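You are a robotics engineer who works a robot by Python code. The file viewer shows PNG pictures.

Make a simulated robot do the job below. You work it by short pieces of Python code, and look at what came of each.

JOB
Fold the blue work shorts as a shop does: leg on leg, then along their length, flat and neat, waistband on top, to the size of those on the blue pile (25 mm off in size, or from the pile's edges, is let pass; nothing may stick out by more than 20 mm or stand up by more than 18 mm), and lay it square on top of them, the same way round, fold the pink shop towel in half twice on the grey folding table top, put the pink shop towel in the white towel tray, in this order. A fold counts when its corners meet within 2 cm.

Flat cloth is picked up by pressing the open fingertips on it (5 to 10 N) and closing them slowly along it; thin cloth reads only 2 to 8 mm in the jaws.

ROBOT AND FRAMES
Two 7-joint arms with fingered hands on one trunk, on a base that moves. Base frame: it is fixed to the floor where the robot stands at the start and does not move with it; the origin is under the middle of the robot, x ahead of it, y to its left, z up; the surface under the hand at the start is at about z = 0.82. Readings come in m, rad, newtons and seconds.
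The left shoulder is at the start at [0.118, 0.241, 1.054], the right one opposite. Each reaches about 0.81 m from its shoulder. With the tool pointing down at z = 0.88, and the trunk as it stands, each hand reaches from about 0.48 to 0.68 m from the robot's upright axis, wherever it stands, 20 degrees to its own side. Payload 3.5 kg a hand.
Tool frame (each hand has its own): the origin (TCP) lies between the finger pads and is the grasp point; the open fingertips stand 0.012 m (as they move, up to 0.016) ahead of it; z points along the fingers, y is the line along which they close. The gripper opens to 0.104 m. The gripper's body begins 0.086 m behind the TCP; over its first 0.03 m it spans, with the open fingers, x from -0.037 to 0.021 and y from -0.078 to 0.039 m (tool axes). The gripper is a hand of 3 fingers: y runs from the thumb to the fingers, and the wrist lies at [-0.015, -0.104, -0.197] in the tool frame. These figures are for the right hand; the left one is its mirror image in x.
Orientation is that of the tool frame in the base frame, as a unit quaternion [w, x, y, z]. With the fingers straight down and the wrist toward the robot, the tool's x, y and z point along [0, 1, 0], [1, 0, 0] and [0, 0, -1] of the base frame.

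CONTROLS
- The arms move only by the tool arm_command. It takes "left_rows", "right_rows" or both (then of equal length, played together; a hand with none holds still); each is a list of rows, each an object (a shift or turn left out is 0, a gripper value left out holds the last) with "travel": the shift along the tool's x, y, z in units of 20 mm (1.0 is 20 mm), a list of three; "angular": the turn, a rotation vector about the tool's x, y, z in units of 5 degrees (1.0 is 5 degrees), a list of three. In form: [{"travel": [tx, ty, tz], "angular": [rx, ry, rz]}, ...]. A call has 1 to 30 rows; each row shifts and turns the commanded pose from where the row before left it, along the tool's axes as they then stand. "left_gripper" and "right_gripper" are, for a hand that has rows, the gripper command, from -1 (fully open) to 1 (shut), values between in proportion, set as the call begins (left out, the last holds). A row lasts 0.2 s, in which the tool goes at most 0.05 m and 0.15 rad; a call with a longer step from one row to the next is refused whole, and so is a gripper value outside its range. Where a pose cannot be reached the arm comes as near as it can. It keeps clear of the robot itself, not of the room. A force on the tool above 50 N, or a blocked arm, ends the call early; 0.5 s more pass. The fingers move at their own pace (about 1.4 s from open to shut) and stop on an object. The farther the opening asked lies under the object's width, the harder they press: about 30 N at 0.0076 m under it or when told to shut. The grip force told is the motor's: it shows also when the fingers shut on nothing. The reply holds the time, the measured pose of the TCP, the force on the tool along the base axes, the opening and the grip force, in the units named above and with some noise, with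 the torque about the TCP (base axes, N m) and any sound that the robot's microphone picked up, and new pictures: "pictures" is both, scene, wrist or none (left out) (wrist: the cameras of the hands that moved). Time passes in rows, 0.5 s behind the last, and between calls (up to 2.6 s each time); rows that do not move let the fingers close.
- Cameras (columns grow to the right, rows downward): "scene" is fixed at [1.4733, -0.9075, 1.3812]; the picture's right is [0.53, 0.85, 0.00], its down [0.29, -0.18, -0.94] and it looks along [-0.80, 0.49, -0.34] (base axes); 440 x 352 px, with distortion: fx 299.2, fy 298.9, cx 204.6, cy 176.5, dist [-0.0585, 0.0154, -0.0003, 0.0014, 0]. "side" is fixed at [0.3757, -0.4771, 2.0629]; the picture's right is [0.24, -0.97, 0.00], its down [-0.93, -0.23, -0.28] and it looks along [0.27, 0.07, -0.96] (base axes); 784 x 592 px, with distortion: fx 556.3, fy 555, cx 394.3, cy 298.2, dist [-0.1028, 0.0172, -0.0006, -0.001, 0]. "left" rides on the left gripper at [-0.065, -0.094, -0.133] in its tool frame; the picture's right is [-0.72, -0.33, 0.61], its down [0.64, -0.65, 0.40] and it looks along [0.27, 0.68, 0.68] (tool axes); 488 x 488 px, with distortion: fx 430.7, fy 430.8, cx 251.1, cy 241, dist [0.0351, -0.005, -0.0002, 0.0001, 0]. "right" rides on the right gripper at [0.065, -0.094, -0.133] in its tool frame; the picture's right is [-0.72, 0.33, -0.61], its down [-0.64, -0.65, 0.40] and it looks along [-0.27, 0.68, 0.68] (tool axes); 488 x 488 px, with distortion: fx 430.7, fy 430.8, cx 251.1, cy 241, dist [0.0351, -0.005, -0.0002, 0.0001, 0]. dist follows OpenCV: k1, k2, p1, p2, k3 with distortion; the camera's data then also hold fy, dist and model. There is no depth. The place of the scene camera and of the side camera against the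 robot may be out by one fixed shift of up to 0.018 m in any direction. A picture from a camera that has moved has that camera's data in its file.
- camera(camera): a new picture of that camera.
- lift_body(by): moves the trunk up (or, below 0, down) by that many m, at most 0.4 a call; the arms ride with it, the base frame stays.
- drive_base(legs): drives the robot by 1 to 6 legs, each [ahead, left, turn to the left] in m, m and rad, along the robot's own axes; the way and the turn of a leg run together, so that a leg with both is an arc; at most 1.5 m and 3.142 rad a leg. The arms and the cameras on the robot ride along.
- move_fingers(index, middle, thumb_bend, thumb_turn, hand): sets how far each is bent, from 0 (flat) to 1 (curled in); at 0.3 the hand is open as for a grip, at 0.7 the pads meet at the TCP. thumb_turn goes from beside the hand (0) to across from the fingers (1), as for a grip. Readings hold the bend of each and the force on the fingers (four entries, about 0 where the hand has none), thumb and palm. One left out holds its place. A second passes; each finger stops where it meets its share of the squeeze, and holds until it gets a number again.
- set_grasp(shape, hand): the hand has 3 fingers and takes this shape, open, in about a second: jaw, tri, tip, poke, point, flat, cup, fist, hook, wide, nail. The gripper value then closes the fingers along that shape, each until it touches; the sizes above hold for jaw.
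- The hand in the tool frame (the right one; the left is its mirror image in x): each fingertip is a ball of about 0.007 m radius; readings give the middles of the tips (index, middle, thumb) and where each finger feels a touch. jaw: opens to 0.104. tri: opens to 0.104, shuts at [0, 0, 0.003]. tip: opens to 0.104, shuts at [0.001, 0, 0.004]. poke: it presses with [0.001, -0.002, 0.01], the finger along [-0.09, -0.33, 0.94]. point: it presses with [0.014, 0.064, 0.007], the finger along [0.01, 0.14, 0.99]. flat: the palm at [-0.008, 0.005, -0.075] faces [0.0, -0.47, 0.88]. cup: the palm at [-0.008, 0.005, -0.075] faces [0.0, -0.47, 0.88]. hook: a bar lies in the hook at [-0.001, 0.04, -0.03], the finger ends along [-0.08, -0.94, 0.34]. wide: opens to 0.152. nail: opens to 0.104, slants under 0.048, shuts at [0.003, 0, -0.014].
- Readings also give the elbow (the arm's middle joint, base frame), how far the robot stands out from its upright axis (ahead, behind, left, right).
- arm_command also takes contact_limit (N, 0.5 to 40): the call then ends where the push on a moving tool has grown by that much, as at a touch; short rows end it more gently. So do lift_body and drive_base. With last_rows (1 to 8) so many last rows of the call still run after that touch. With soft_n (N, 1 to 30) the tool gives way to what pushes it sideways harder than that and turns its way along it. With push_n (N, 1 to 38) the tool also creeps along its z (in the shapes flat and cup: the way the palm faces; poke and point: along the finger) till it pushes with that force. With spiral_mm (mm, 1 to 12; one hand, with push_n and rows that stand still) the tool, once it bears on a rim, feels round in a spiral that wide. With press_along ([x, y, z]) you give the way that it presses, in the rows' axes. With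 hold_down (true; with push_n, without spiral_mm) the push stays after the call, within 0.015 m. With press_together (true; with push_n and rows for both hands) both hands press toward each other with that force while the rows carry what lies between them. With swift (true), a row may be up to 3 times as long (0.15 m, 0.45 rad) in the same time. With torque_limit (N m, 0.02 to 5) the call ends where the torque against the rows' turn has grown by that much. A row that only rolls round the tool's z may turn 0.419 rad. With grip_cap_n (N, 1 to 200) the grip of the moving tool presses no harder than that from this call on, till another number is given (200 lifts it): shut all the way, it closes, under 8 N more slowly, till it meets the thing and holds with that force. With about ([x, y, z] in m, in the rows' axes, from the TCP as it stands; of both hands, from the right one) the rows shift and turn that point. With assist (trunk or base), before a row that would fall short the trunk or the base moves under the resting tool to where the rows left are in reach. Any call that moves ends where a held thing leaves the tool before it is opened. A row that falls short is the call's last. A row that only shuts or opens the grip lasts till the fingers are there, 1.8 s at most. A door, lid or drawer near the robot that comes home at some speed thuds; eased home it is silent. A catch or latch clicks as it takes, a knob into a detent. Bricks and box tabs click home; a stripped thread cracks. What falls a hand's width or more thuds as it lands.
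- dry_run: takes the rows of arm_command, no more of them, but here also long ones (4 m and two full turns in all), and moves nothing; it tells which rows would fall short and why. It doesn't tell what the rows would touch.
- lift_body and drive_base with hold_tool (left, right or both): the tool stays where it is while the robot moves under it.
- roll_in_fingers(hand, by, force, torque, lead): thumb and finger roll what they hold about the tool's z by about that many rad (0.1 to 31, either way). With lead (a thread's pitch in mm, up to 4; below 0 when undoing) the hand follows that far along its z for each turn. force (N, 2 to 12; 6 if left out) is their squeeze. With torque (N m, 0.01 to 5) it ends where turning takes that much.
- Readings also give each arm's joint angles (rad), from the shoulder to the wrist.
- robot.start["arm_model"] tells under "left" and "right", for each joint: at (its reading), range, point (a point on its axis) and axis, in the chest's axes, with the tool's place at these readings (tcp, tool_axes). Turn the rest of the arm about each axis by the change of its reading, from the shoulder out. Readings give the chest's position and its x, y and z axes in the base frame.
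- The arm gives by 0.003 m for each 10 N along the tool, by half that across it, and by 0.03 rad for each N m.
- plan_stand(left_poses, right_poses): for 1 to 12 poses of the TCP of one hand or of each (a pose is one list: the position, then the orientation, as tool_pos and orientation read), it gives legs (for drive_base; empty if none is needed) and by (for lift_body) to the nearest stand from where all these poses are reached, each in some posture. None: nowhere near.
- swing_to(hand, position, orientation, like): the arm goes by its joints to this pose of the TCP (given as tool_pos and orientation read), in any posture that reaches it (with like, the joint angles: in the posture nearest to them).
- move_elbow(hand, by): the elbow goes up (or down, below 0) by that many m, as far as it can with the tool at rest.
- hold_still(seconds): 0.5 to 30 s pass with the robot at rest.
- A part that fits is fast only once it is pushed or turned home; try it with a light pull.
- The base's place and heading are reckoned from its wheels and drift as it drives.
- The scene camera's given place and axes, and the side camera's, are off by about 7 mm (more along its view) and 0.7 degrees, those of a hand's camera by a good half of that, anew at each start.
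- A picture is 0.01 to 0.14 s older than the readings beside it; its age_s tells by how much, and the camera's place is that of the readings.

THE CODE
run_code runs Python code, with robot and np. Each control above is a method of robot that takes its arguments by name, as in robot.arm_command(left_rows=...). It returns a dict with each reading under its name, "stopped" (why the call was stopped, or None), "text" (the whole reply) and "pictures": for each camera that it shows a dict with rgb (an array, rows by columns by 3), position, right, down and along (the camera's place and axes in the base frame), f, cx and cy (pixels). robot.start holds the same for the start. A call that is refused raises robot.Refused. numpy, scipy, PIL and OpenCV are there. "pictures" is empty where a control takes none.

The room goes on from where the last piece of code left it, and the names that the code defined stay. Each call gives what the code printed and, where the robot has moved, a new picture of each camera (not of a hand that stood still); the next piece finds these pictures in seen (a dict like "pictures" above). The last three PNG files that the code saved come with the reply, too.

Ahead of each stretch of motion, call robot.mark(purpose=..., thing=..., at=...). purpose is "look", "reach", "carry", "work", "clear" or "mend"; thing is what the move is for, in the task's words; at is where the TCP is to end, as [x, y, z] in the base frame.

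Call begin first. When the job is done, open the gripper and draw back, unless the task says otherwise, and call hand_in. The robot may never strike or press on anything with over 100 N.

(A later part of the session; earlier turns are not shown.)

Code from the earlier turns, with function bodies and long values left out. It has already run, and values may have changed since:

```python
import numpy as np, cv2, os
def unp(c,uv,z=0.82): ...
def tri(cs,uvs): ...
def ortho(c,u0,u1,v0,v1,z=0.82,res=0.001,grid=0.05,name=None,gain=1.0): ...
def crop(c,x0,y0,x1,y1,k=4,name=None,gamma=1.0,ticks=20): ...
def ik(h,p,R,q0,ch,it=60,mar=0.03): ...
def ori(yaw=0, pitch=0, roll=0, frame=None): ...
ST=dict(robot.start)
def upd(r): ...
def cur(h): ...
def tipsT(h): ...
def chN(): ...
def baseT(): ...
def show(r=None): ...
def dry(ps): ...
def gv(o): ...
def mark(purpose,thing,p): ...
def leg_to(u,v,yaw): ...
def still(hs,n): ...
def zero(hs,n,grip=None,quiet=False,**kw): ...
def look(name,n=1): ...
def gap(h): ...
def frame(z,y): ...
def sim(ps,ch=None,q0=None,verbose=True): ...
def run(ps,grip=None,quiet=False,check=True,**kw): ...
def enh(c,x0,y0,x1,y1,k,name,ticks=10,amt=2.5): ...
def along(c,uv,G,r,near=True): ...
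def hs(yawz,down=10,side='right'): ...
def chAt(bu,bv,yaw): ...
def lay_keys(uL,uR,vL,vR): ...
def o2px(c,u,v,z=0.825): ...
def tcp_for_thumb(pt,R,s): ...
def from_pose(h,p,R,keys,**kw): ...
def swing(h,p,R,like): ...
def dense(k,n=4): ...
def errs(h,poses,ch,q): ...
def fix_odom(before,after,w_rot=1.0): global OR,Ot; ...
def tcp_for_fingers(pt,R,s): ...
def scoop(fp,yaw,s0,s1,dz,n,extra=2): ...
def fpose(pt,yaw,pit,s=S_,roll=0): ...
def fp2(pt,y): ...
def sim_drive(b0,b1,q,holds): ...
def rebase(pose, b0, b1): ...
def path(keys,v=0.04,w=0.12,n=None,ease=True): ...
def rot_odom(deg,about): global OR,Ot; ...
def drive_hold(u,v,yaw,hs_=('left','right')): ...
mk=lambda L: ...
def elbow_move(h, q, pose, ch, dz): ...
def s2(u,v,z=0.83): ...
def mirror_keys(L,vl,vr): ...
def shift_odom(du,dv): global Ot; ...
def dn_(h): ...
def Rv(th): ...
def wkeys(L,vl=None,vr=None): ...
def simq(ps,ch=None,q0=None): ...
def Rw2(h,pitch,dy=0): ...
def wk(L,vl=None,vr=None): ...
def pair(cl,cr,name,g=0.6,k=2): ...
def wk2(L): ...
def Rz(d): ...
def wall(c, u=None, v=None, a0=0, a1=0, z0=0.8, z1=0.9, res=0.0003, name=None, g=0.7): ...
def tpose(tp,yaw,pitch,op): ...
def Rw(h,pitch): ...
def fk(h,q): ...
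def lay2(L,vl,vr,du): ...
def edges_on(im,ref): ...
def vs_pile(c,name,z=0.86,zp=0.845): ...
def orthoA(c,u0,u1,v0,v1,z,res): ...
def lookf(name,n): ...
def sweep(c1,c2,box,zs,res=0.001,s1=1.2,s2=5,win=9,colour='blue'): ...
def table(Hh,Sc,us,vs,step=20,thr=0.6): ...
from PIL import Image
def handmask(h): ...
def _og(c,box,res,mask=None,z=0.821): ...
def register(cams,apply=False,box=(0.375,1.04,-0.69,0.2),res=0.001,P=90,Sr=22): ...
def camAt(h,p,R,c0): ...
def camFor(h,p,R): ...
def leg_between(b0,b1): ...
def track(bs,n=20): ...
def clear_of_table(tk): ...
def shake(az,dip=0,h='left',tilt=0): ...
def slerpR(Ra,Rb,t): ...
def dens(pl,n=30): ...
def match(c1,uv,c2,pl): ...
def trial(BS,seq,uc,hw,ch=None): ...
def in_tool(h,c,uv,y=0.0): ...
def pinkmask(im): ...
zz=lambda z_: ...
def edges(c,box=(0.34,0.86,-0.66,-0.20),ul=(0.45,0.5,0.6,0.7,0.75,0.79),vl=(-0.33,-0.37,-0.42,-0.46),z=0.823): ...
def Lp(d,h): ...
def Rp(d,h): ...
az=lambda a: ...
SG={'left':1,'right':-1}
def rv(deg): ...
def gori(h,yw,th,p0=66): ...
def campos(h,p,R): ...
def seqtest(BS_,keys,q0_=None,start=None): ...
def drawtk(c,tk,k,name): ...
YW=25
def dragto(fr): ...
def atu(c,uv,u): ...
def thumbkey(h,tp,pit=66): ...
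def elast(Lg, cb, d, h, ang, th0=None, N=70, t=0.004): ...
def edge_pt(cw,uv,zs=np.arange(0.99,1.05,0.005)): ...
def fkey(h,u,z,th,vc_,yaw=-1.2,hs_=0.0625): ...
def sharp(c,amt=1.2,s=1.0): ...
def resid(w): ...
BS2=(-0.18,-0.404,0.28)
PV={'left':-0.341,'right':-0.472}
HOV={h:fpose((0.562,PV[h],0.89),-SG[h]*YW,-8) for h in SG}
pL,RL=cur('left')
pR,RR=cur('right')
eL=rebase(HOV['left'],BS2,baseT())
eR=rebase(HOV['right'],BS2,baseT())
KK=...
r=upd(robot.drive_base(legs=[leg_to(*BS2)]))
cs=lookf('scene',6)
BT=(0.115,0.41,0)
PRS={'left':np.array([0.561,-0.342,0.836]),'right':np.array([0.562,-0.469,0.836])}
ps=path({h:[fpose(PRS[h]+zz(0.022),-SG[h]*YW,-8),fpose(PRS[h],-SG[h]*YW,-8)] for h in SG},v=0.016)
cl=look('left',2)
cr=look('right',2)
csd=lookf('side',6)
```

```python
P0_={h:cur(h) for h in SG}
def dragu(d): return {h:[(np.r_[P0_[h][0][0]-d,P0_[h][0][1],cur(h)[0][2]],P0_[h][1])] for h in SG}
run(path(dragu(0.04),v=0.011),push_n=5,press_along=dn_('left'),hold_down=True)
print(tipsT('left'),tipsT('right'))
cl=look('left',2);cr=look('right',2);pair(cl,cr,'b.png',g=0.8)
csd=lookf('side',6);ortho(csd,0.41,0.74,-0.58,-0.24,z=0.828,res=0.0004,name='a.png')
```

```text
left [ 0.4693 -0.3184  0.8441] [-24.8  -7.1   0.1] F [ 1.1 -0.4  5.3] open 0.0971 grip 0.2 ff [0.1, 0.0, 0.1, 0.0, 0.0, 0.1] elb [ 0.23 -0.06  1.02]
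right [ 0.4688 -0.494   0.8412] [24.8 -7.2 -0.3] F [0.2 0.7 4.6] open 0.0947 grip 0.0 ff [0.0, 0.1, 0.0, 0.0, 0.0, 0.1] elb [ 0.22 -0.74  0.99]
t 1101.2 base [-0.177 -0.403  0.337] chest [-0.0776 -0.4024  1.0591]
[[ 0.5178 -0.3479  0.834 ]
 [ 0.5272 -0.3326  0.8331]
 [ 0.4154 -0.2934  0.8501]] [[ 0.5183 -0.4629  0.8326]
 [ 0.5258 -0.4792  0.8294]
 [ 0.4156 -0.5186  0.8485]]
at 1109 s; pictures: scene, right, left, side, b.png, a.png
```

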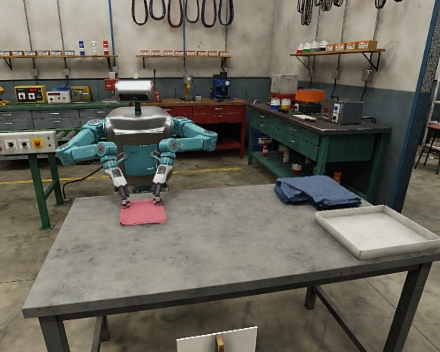

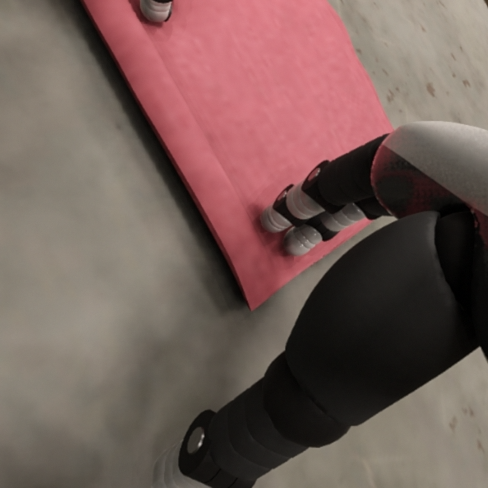

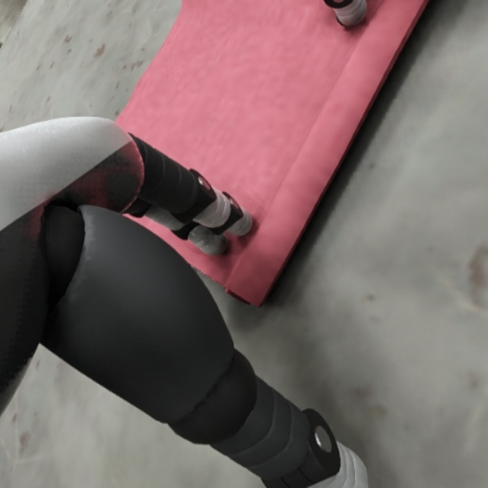

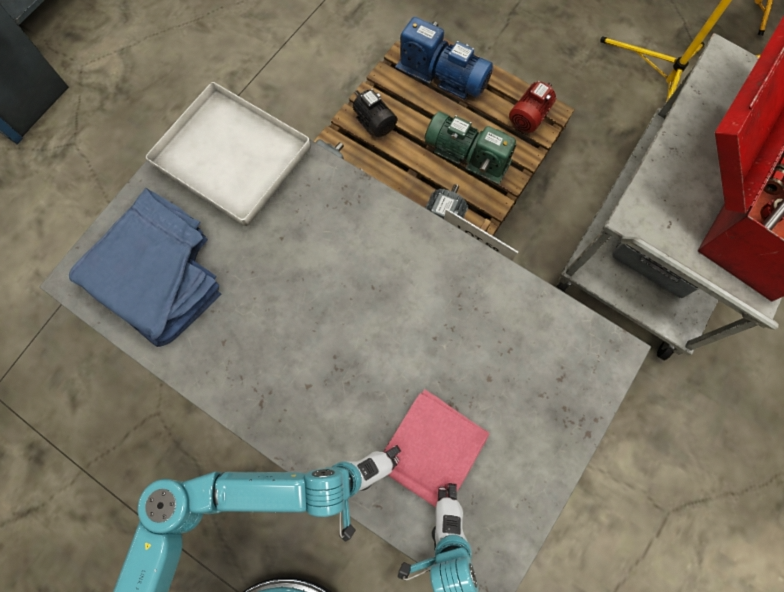

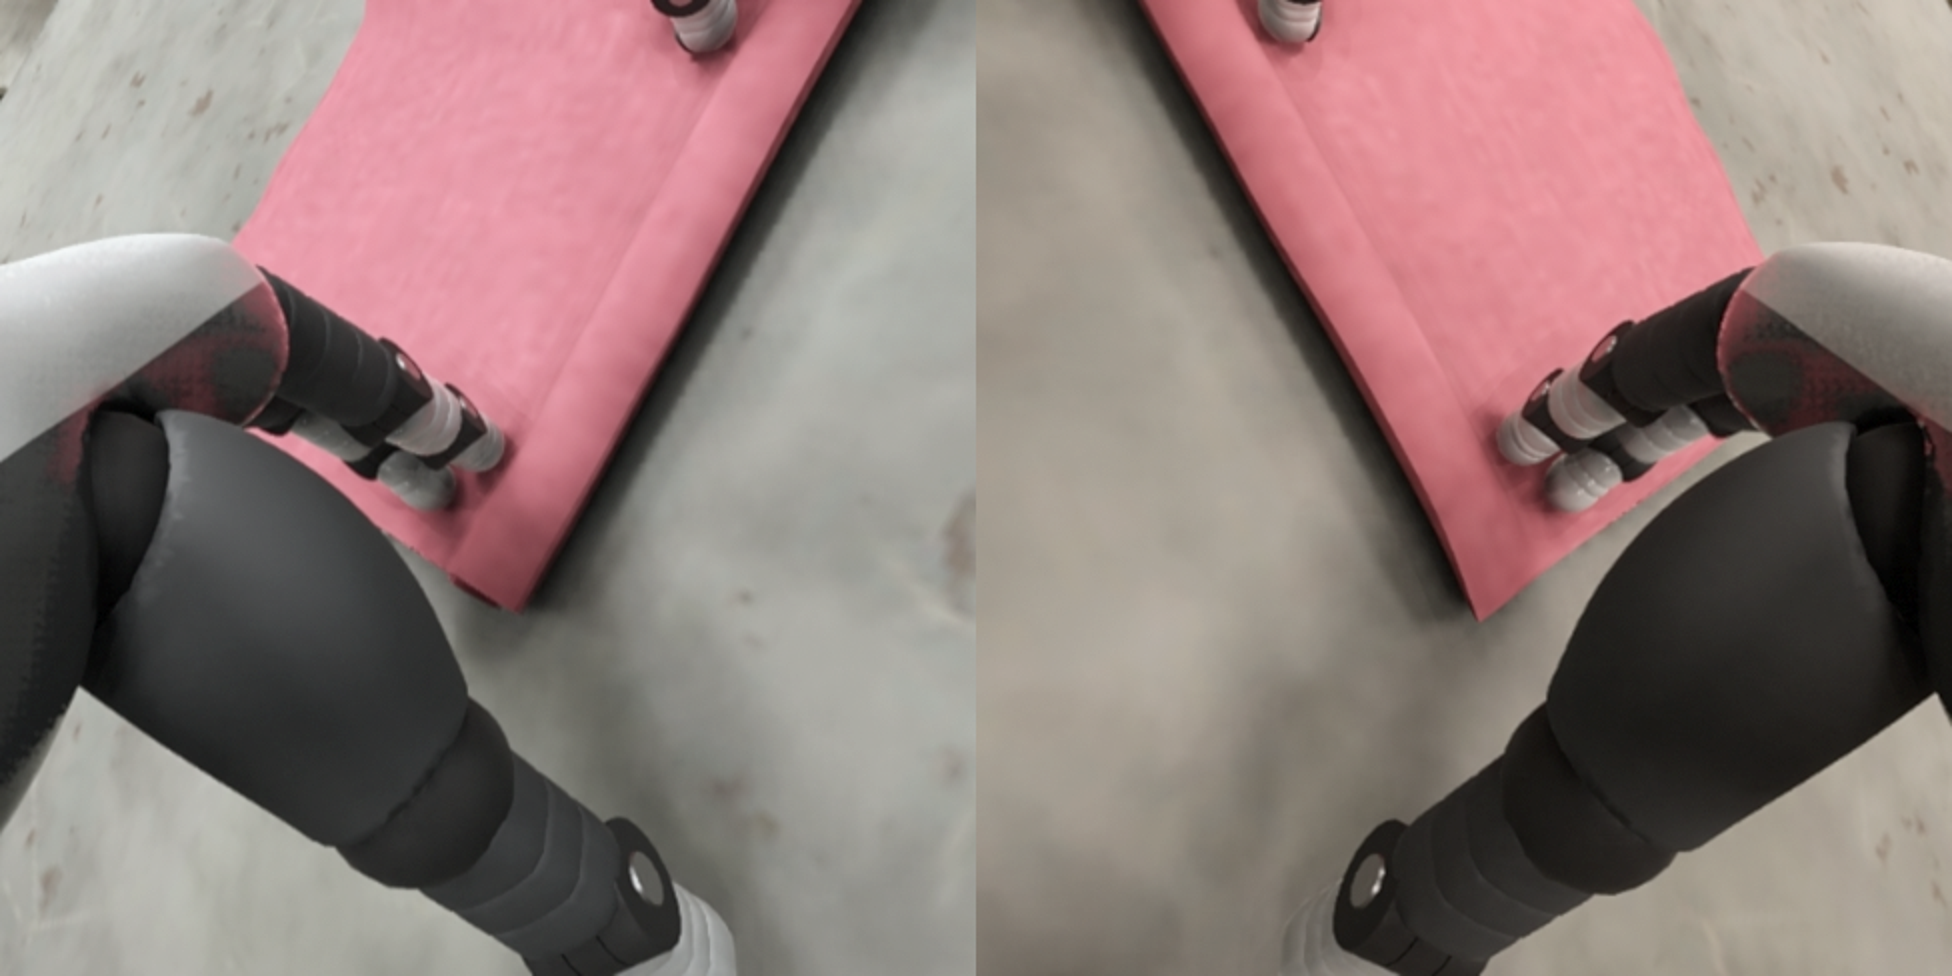

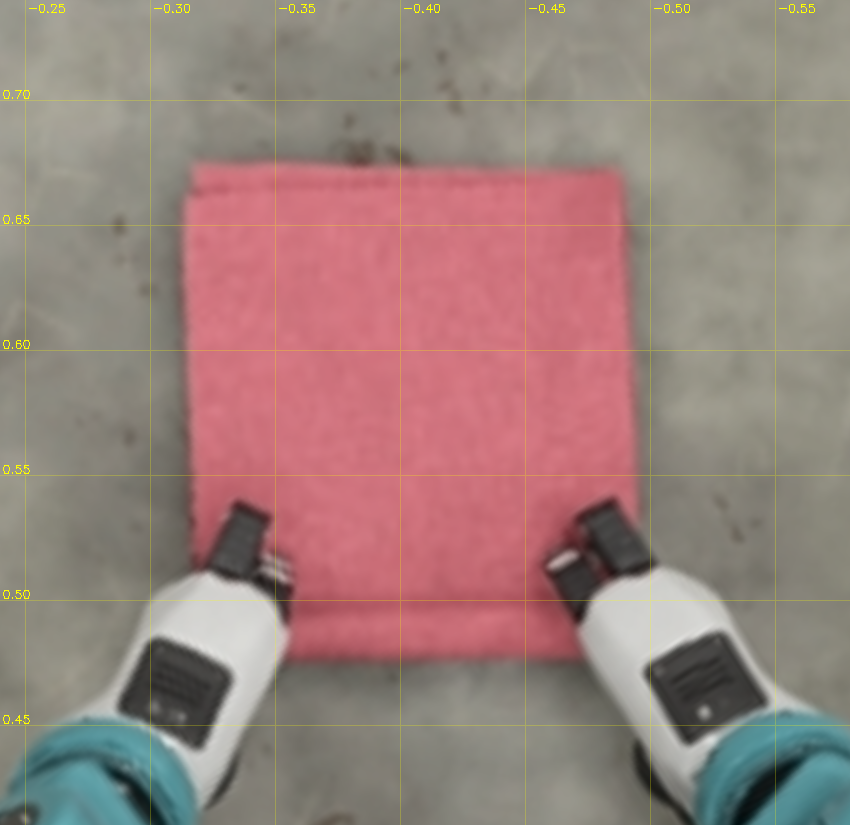

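```python
run(path(dragu(0.194),v=0.016),push_n=5,press_along=dn_('left'),hold_down=True)
print(tipsT('left'),tipsT('right'))
cl=look('left',2);cr=look('right',2);pair(cl,cr,'b.png',g=0.8)
csd=lookf('side',6);ortho(csd,0.26,0.59,-0.58,-0.24,z=0.828,res=0.0004,name='a.png')
edges(csd,box=(0.3,0.6,-0.6,-0.25),ul=(0.42,0.45,0.5),vl=(-0.33,-0.37,-0.39,-0.42,-0.44,-0.48),z=0.828)
ims=[ortho(c,0.33,0.40,-0.56,-0.25,z=0.821,res=0.0003,grid=0.01,gain=1.3) for c in (csd,cl,cr)]
Image.fromarray(np.vstack(ims)).save('c.png')
```

```text
left [ 0.3124 -0.3174  0.8424] [-24.7  -7.1   0.1] F [ 1.4 -0.2  4.7] open 0.0971 grip 0.1 ff [0.0, 0.0, 0.0, 0.0, 0.1, 0.0] elb [ 0.19 -0.    1.01]
right [ 0.3152 -0.4928  0.8417] [24.8 -7.1 -0.3] F [1.7 0.6 4.7] open 0.0948 grip 0.1 ff [0.1, 0.0, 0.1, 0.0, 0.1, 0.0] elb [ 0.19 -0.8   0.97]
t 1114.5 base [-0.177 -0.403  0.337] chest [-0.0774 -0.4024  1.0591]
[[ 0.361  -0.3468  0.8323]
 [ 0.3704 -0.3314  0.8314]
 [ 0.2585 -0.2925  0.8484]] [[ 0.3648 -0.4617  0.8333]
 [ 0.3722 -0.478   0.83  ]
 [ 0.262  -0.5174  0.8489]]
u 0.42 v from -0.315 to -0.4935 w 0.1785
u 0.45 v from -0.3135 to -0.4915 w 0.178
u 0.5 v from -0.312 to -0.488 w 0.176
v -0.33 u from 0.3695 to 0.518 l 0.1485
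v -0.37 u from 0.323 to 0.5185 l 0.1955
v -0.39 u from 0.323 to 0.518 l 0.195
v -0.42 u from 0.323 to 0.518 l 0.195
v -0.44 u from 0.3235 to 0.518 l 0.1945
v -0.48 u from 0.381 to 0.518 l 0.137
at 1123 s; pictures: scene, right, left, side, b.png, a.png, c.png
```

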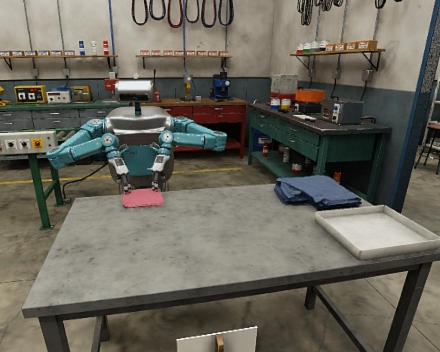

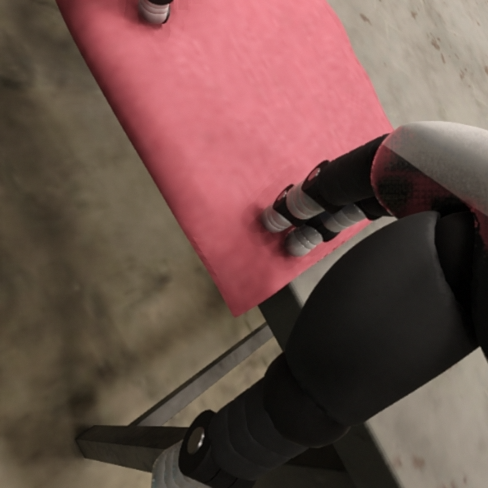

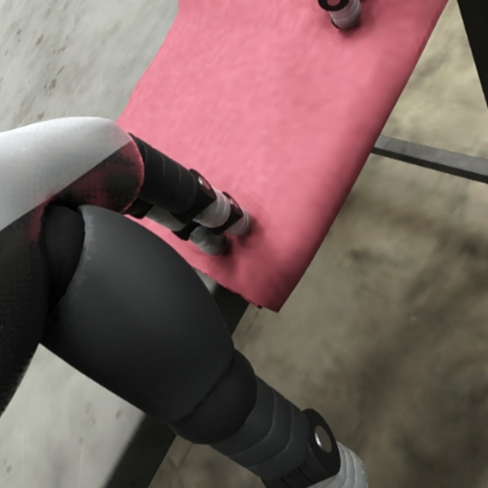

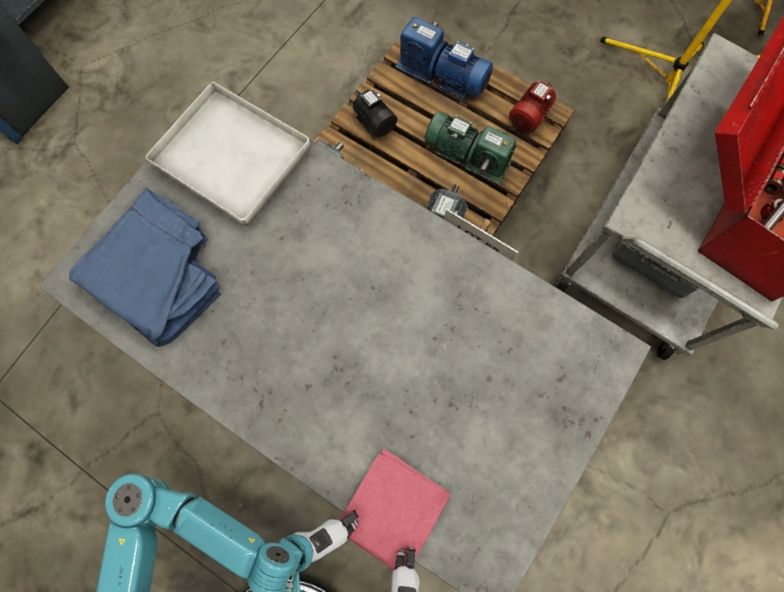

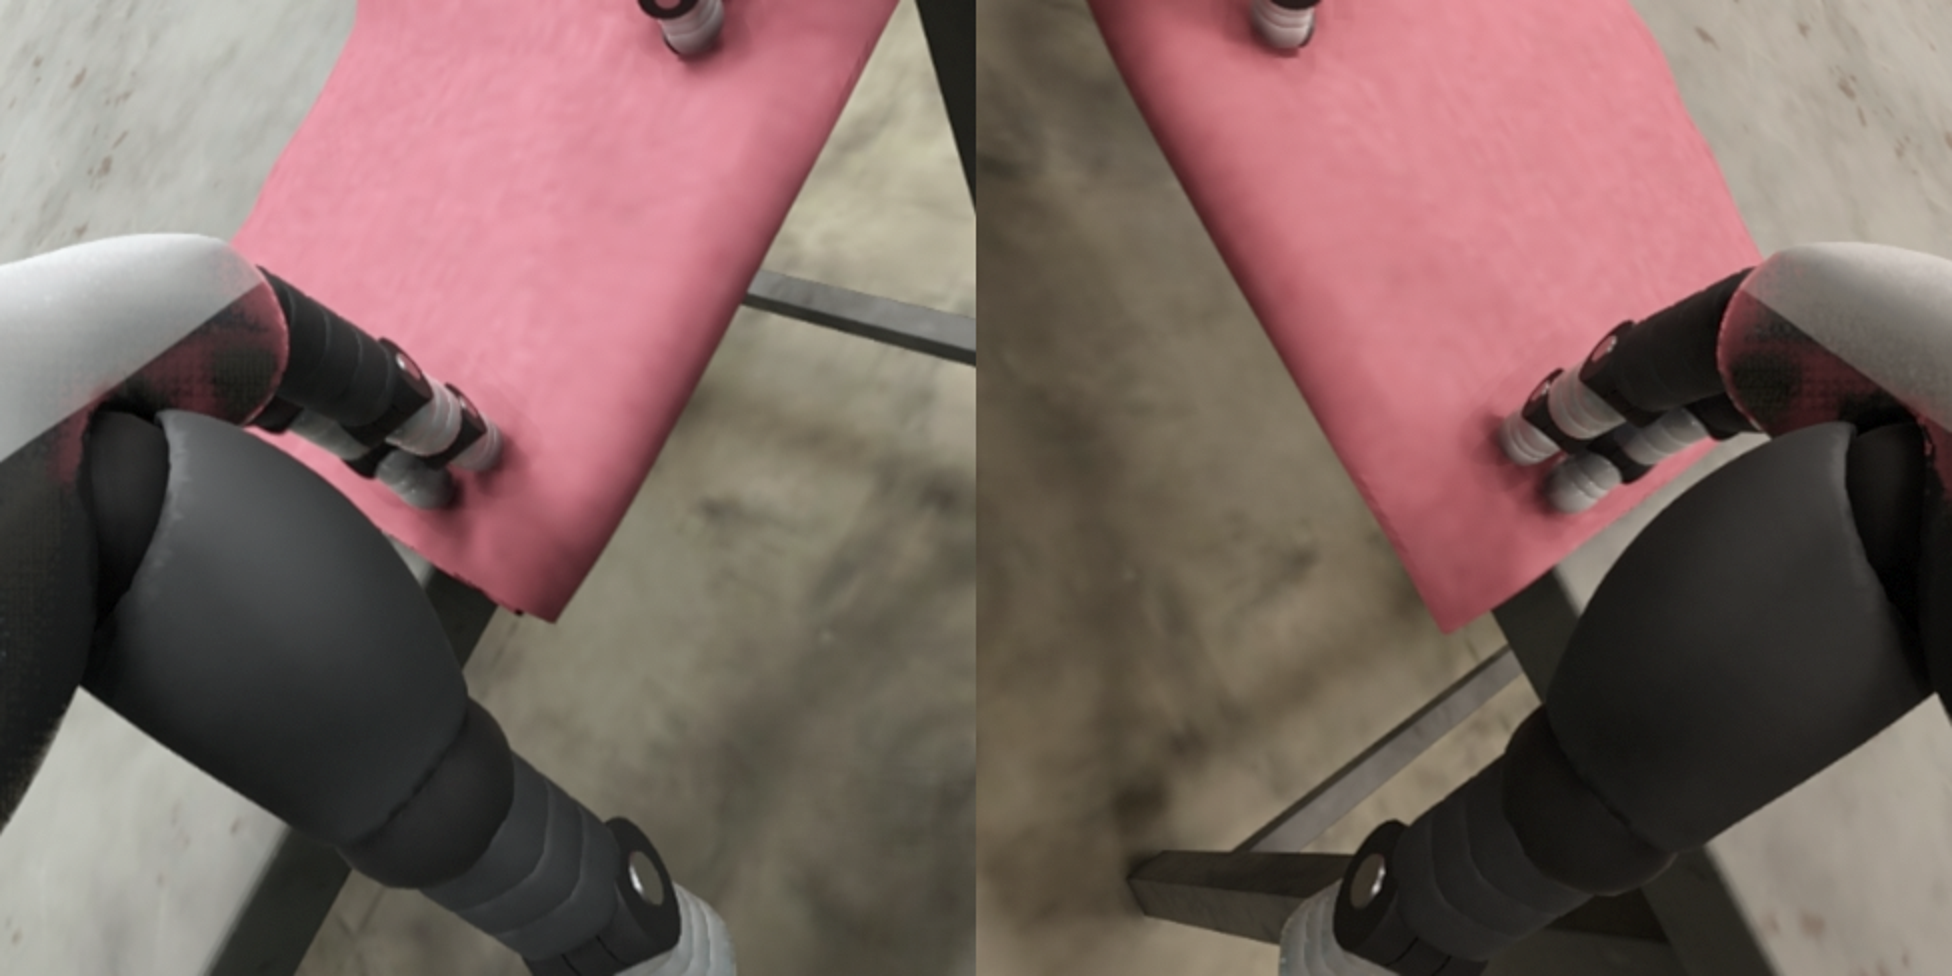

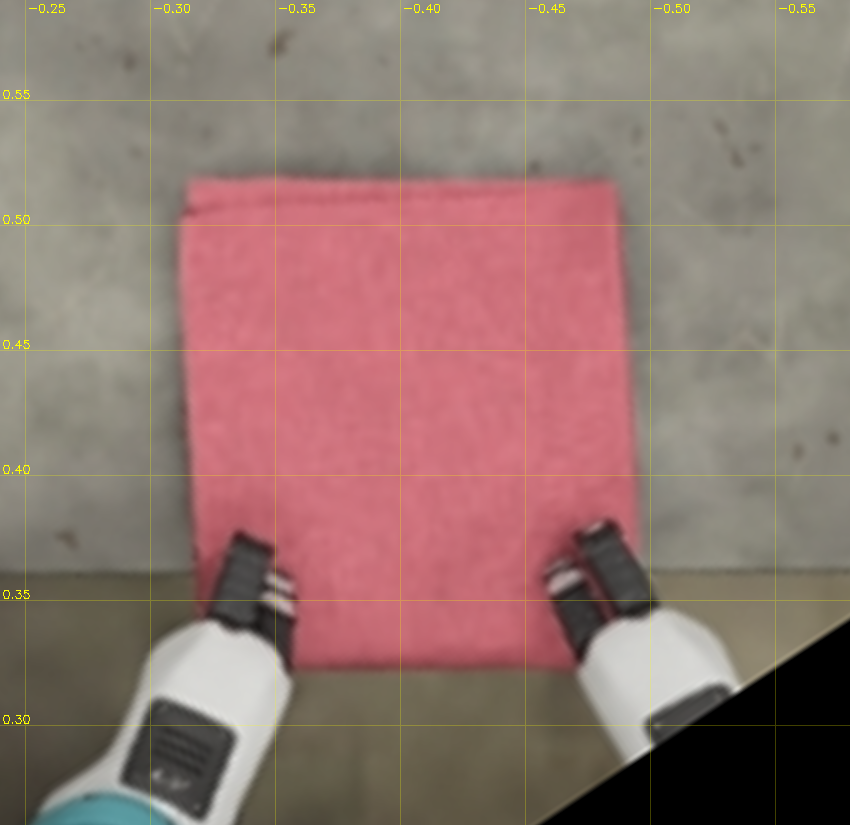

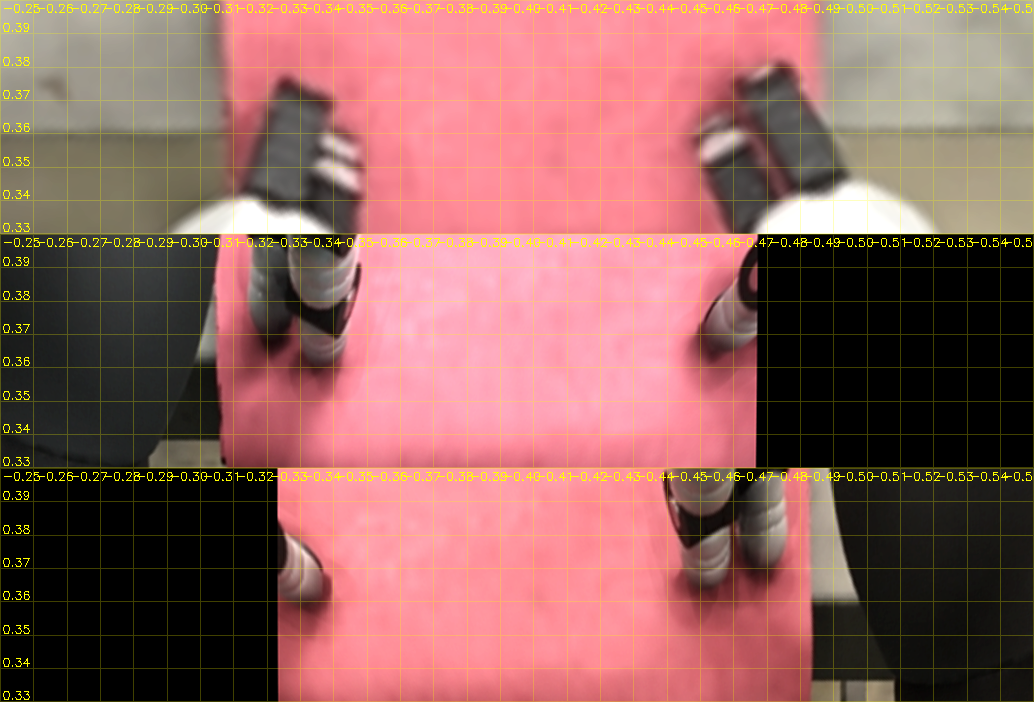

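```python
h='left'; PG=62
ft=tipsT(h)[:2].mean(0)
Rg_=ori(-YW,PG)
KK={h:[fpose(ft+[0,0,0.018],-YW,-2),fpose((0.364,-0.345,0.868),-YW,30),(np.array([0.335,-0.338,0.826]),ori(-YW,PG-3)),(np.array([0.348,-0.341,0.838]),Rg_)]}
ps=path(KK,v=0.025,w=0.12); print(len(ps[h]),simq(ps)[1])
mark('reach','pink shop towel',KK[h][-1][0])
run(ps,quiet=True)
r=upd(robot.move_fingers(index=0.7,middle=0.7,hand='left')); show(r)
print(tipsT('left'),ST['left_fingertips'],ST['left_bend'])
cl=lookf('left',3);cr=lookf('right',3);pair(cl,cr,'b.png',g=0.6)
csd=lookf('side',6);ortho(csd,0.26,0.59,-0.58,-0.24,z=0.828,res=0.0004,name='a.png')
```

```text
12 sim left err 0.0002 lowest joint over table 9 q [ 1.    0.81 -1.52  2.22 -1.04 -1.02  1.77] elbow [0.09 0.04 0.88]

left [ 0.3467 -0.3421  0.8353] [-24.6  61.   -0.9] F [-0.  -0.4 -0.4] open 0.0542 grip 0.1 ff [0.0, 0.0, 0.0, 0.1, 0.0, 0.1] elb [0.09 0.04 0.88]
right [ 0.3147 -0.4926  0.8416] [24.8 -7.4 -0.3] F [ 0.4 -0.9  5.1] open 0.0947 grip 0.0 ff [0.0, 0.0, 0.0, 0.0, 0.0, 0.0] elb [ 0.19 -0.8   0.97]
t 1128.9 base [-0.177 -0.403  0.337] chest [-0.0764 -0.4032  1.0587]
[[ 0.3518 -0.351   0.8414]
 [ 0.3621 -0.336   0.8463]
 [ 0.3215 -0.3305  0.7824]] [[-0.0059, 0.0094, 0.0045], [0.012, 0.0152, 0.0046], [0.0001, -0.0597, 0.0014]] [0.67, 0.63, 0.34, 0.98]
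at 1139 s; pictures: scene, left, side, b.png, a.png
```

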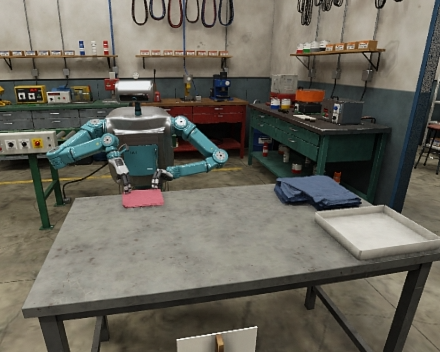

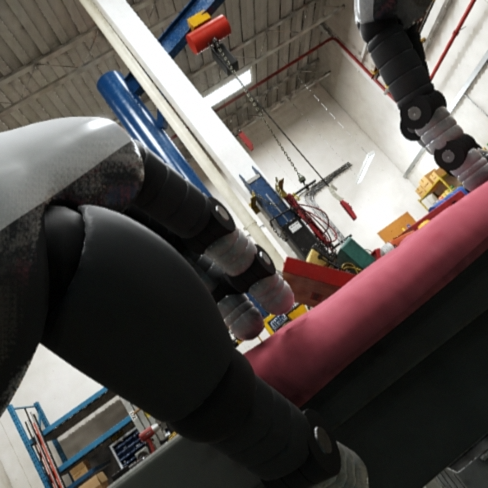

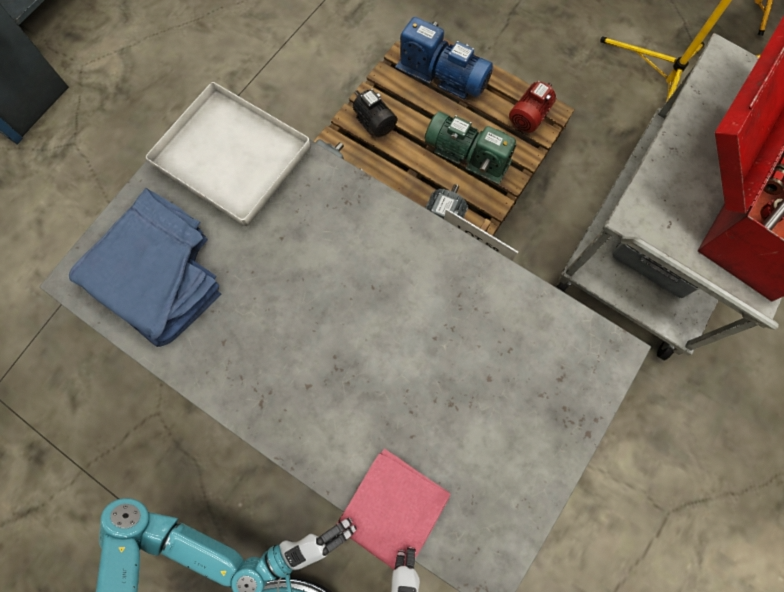

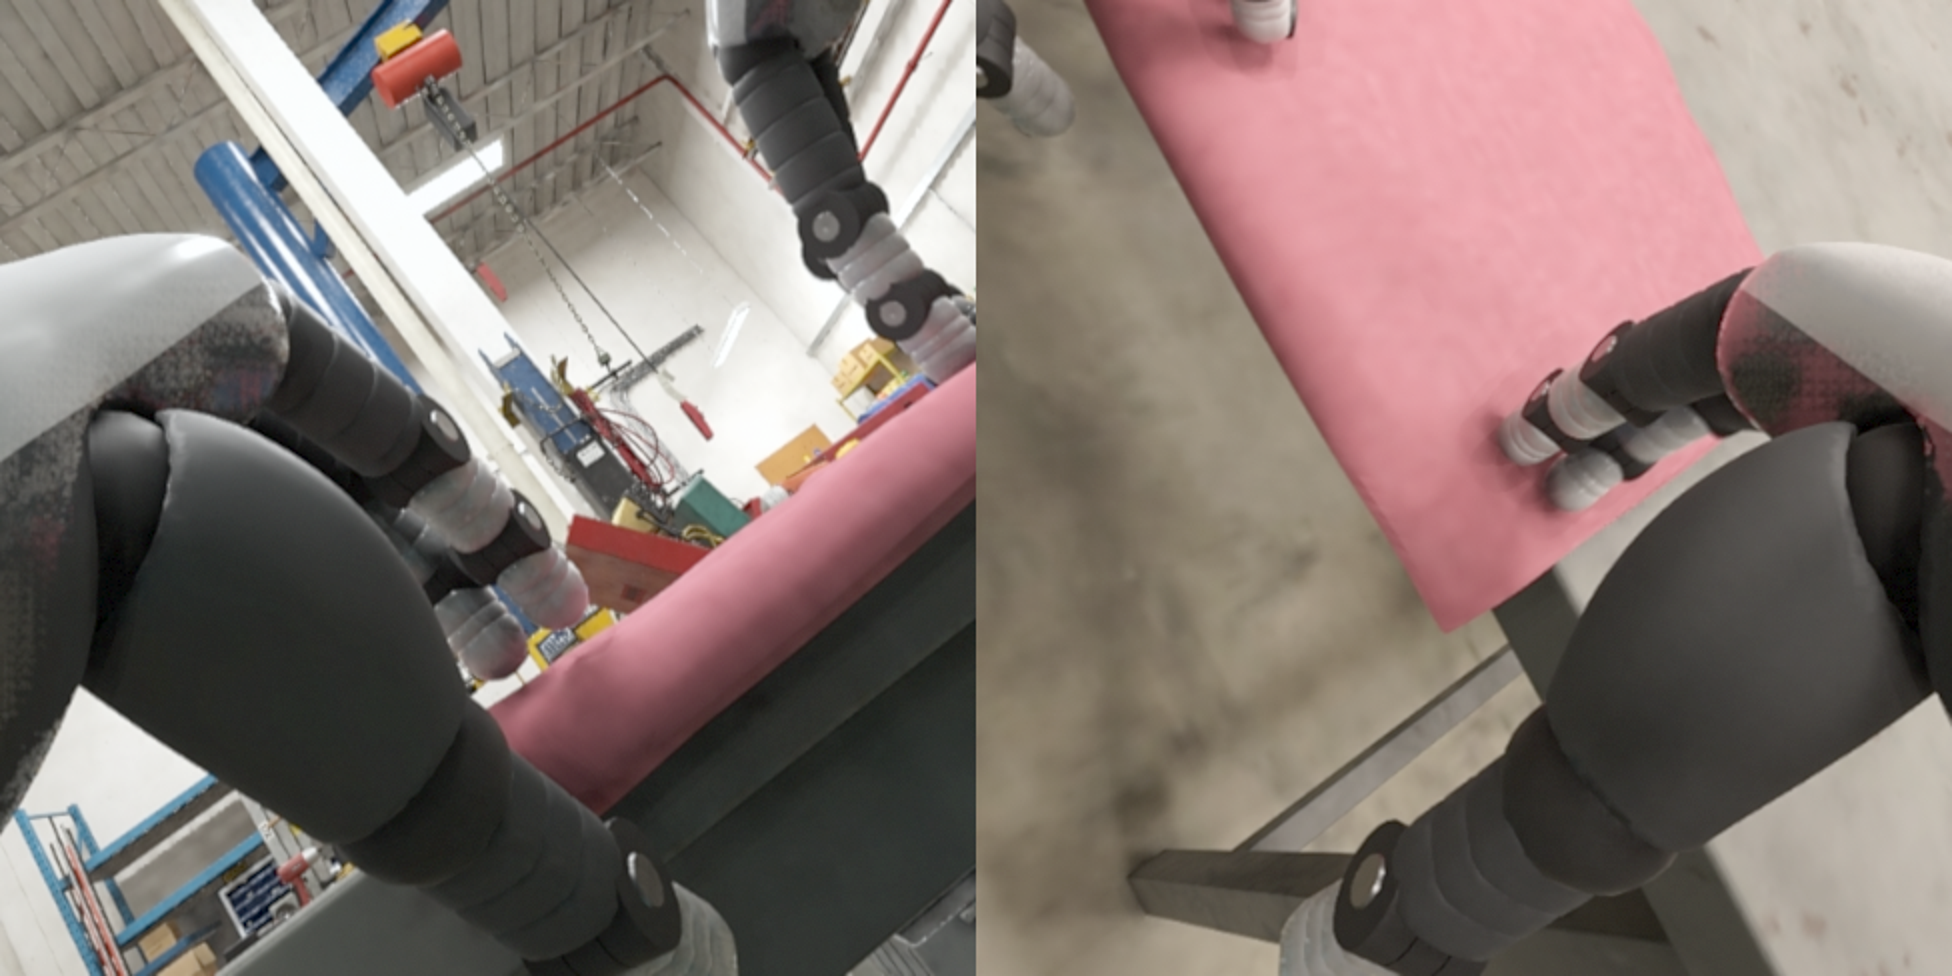

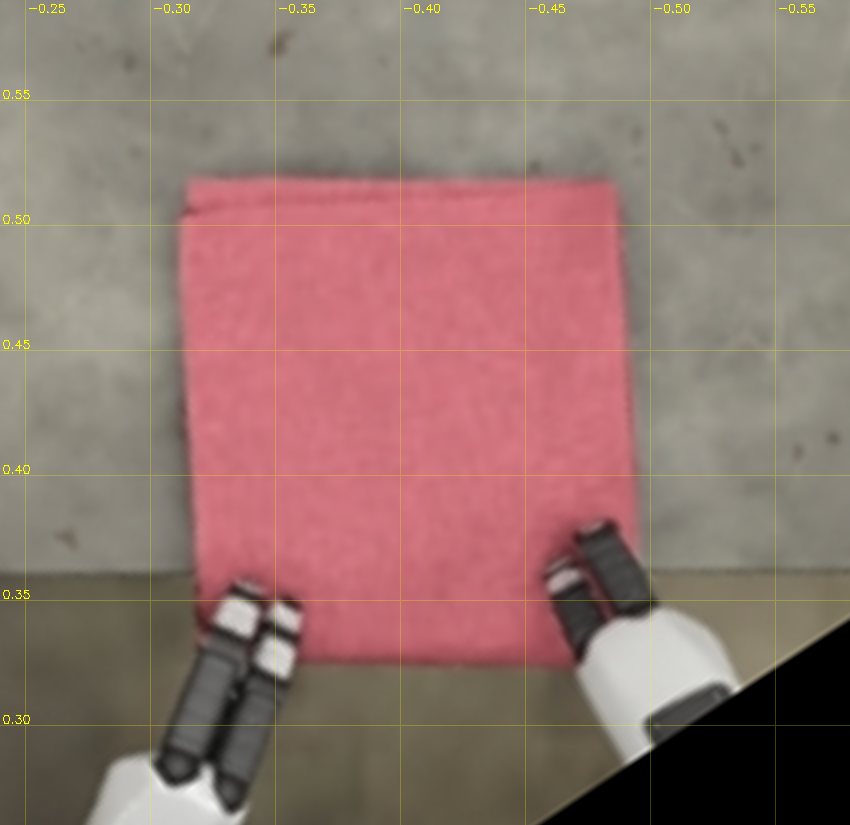

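```python
_=look('left',1); print(tipsT('left'),ST['left_fingertips'],ST['left_bend'])
def tipkey(h,tp,pit,i=1):
    R_=ori(-SG[h]*YW,pit); t_=np.array(ST[h+'_fingertips'])[i]
    return (np.array(tp)-R_@t_,R_)
k_=tipkey('left',(0.3625,-0.335,0.8315),PG)
print(k_[0],k_[0]+k_[1]@np.array([0,-0.008,0.004]))
mark('reach','pink shop towel',k_[0])
run(path({'left':[k_]},n=3),contact_limit=5)
print(tipsT('left'))
```

```text
[[ 0.3518 -0.351   0.8414]
 [ 0.3621 -0.336   0.8463]
 [ 0.3215 -0.3305  0.7824]] [[-0.0059, 0.0094, 0.0045], [0.012, 0.0152, 0.0046], [0.0001, -0.0597, 0.0014]] [0.67, 0.63, 0.34, 0.98]
[ 0.3473 -0.3411  0.8202] [ 0.3471 -0.341   0.8113]
STOPPED: stopped in row 3 (left hand): the force on the tool changed by as much as was asked; the commanded pose now lies on the row's line, as far along as the tool got
left [ 0.3463 -0.339   0.8224] [-25.6  61.8   0.7] F [-1.   1.1  3.3] open 0.0523 grip 0.0 ff [0.1, 0.0, 0.1, 0.1, 0.1, 0.0] elb [0.09 0.04 0.88]
right [ 0.315  -0.4927  0.8415] [24.7 -7.3 -0.3] F [-0.4 -0.3  6.3] open 0.0947 grip 0.0 ff [0.1, 0.1, 0.0, 0.1, 0.1, 0.0] elb [ 0.19 -0.8   0.96]
t 1143.2 base [-0.177 -0.403  0.337] chest [-0.0768 -0.4033  1.0587]
[[ 0.3505 -0.3469  0.8275]
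 [ 0.3587 -0.3318  0.8281]
 [ 0.322  -0.3273  0.7691]]
at 1144 s; pictures: scene, left, side
```

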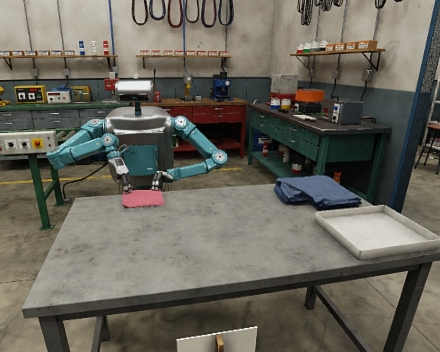

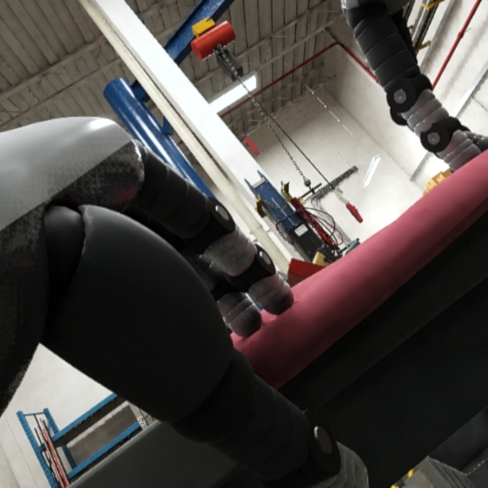

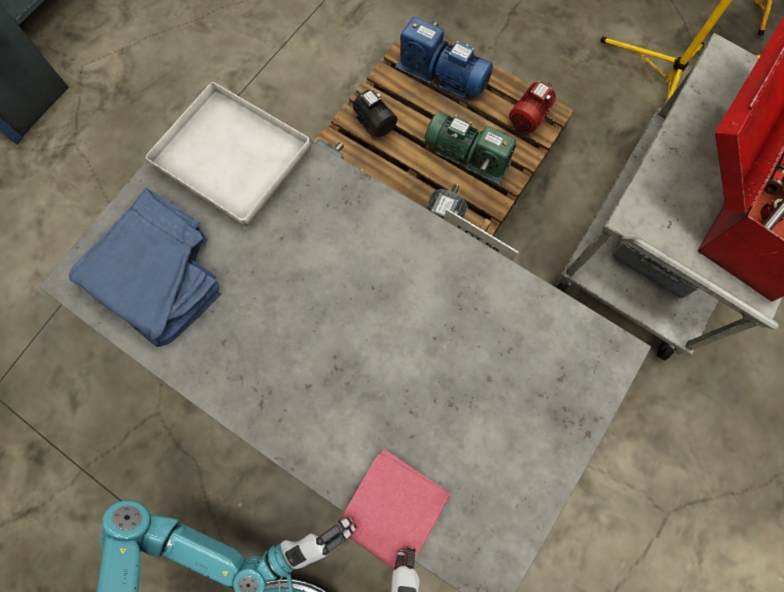

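```python
mark('reach','pink shop towel',cur('left')[0])
r=upd(robot.move_fingers(thumb_bend=0.72,hand='left')); show(r)
print(tipsT('left'),ST['left_fingertips'],ST['left_bend'])
zero(['left'],2,grip={'left':1})
print(gap('left'),tipsT('left'),ST['left_bend'])
cl=lookf('left',3);cr=lookf('right',3);pair(cl,cr,'b.png',g=0.6)
csd=lookf('side',8);ortho(csd,0.26,0.59,-0.58,-0.24,z=0.828,res=0.0004,name='a.png')
```

```text
left [ 0.3464 -0.3394  0.8225] [-25.6  61.8   0.7] F [-0.8 -1.2  2.9] open 0.0042 grip 0.0 ff [0.1, 0.0, 0.0, 0.1, 0.1, 0.0] elb [0.09 0.04 0.88]
right [ 0.3138 -0.4929  0.8404] [24.8 -7.5 -0.2] F [-0.1 -0.4  4.9] open 0.0944 grip 0.1 ff [0.0, 0.0, 0.1, 0.1, 0.0, 0.0] elb [ 0.19 -0.8   0.97]
t 1146.2 base [-0.177 -0.403  0.337] chest [-0.0766 -0.4033  1.0587]
[[ 0.3511 -0.3483  0.8286]
 [ 0.3595 -0.333   0.8288]
 [ 0.3417 -0.3453  0.8121]] [[-0.0061, 0.0092, 0.0042], [0.0113, 0.0098, 0.0052], [-0.0074, -0.01, 0.0033]] [0.68, 0.67, 0.69, 0.98]
left [ 0.3463 -0.3419  0.8251] [-25.6  61.9   0.6] F [-2.7 -2.9  3.6] open 0.0 grip 29.3 ff [0.0, 0.0, 0.1, 0.0, 0.0, 0.0] elb [0.09 0.04 0.88]
right [ 0.3138 -0.4933  0.8422] [24.7 -7.4 -0.3] F [ 0.4 -0.3  3. ] open 0.0948 grip 0.0 ff [0.0, 0.0, 0.0, 0.0, 0.0, 0.0] elb [ 0.19 -0.8   0.97]
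t 1147.6 base [-0.177 -0.403  0.337] chest [-0.0769 -0.4033  1.0587]
[0.0144 0.0169] [[ 0.3494 -0.3508  0.8268]
 [ 0.3567 -0.3338  0.83  ]
 [ 0.3444 -0.3428  0.8147]] [0.69, 0.7, 0.7, 1.0]
at 1159 s; pictures: scene, left, side, b.png, a.png
```

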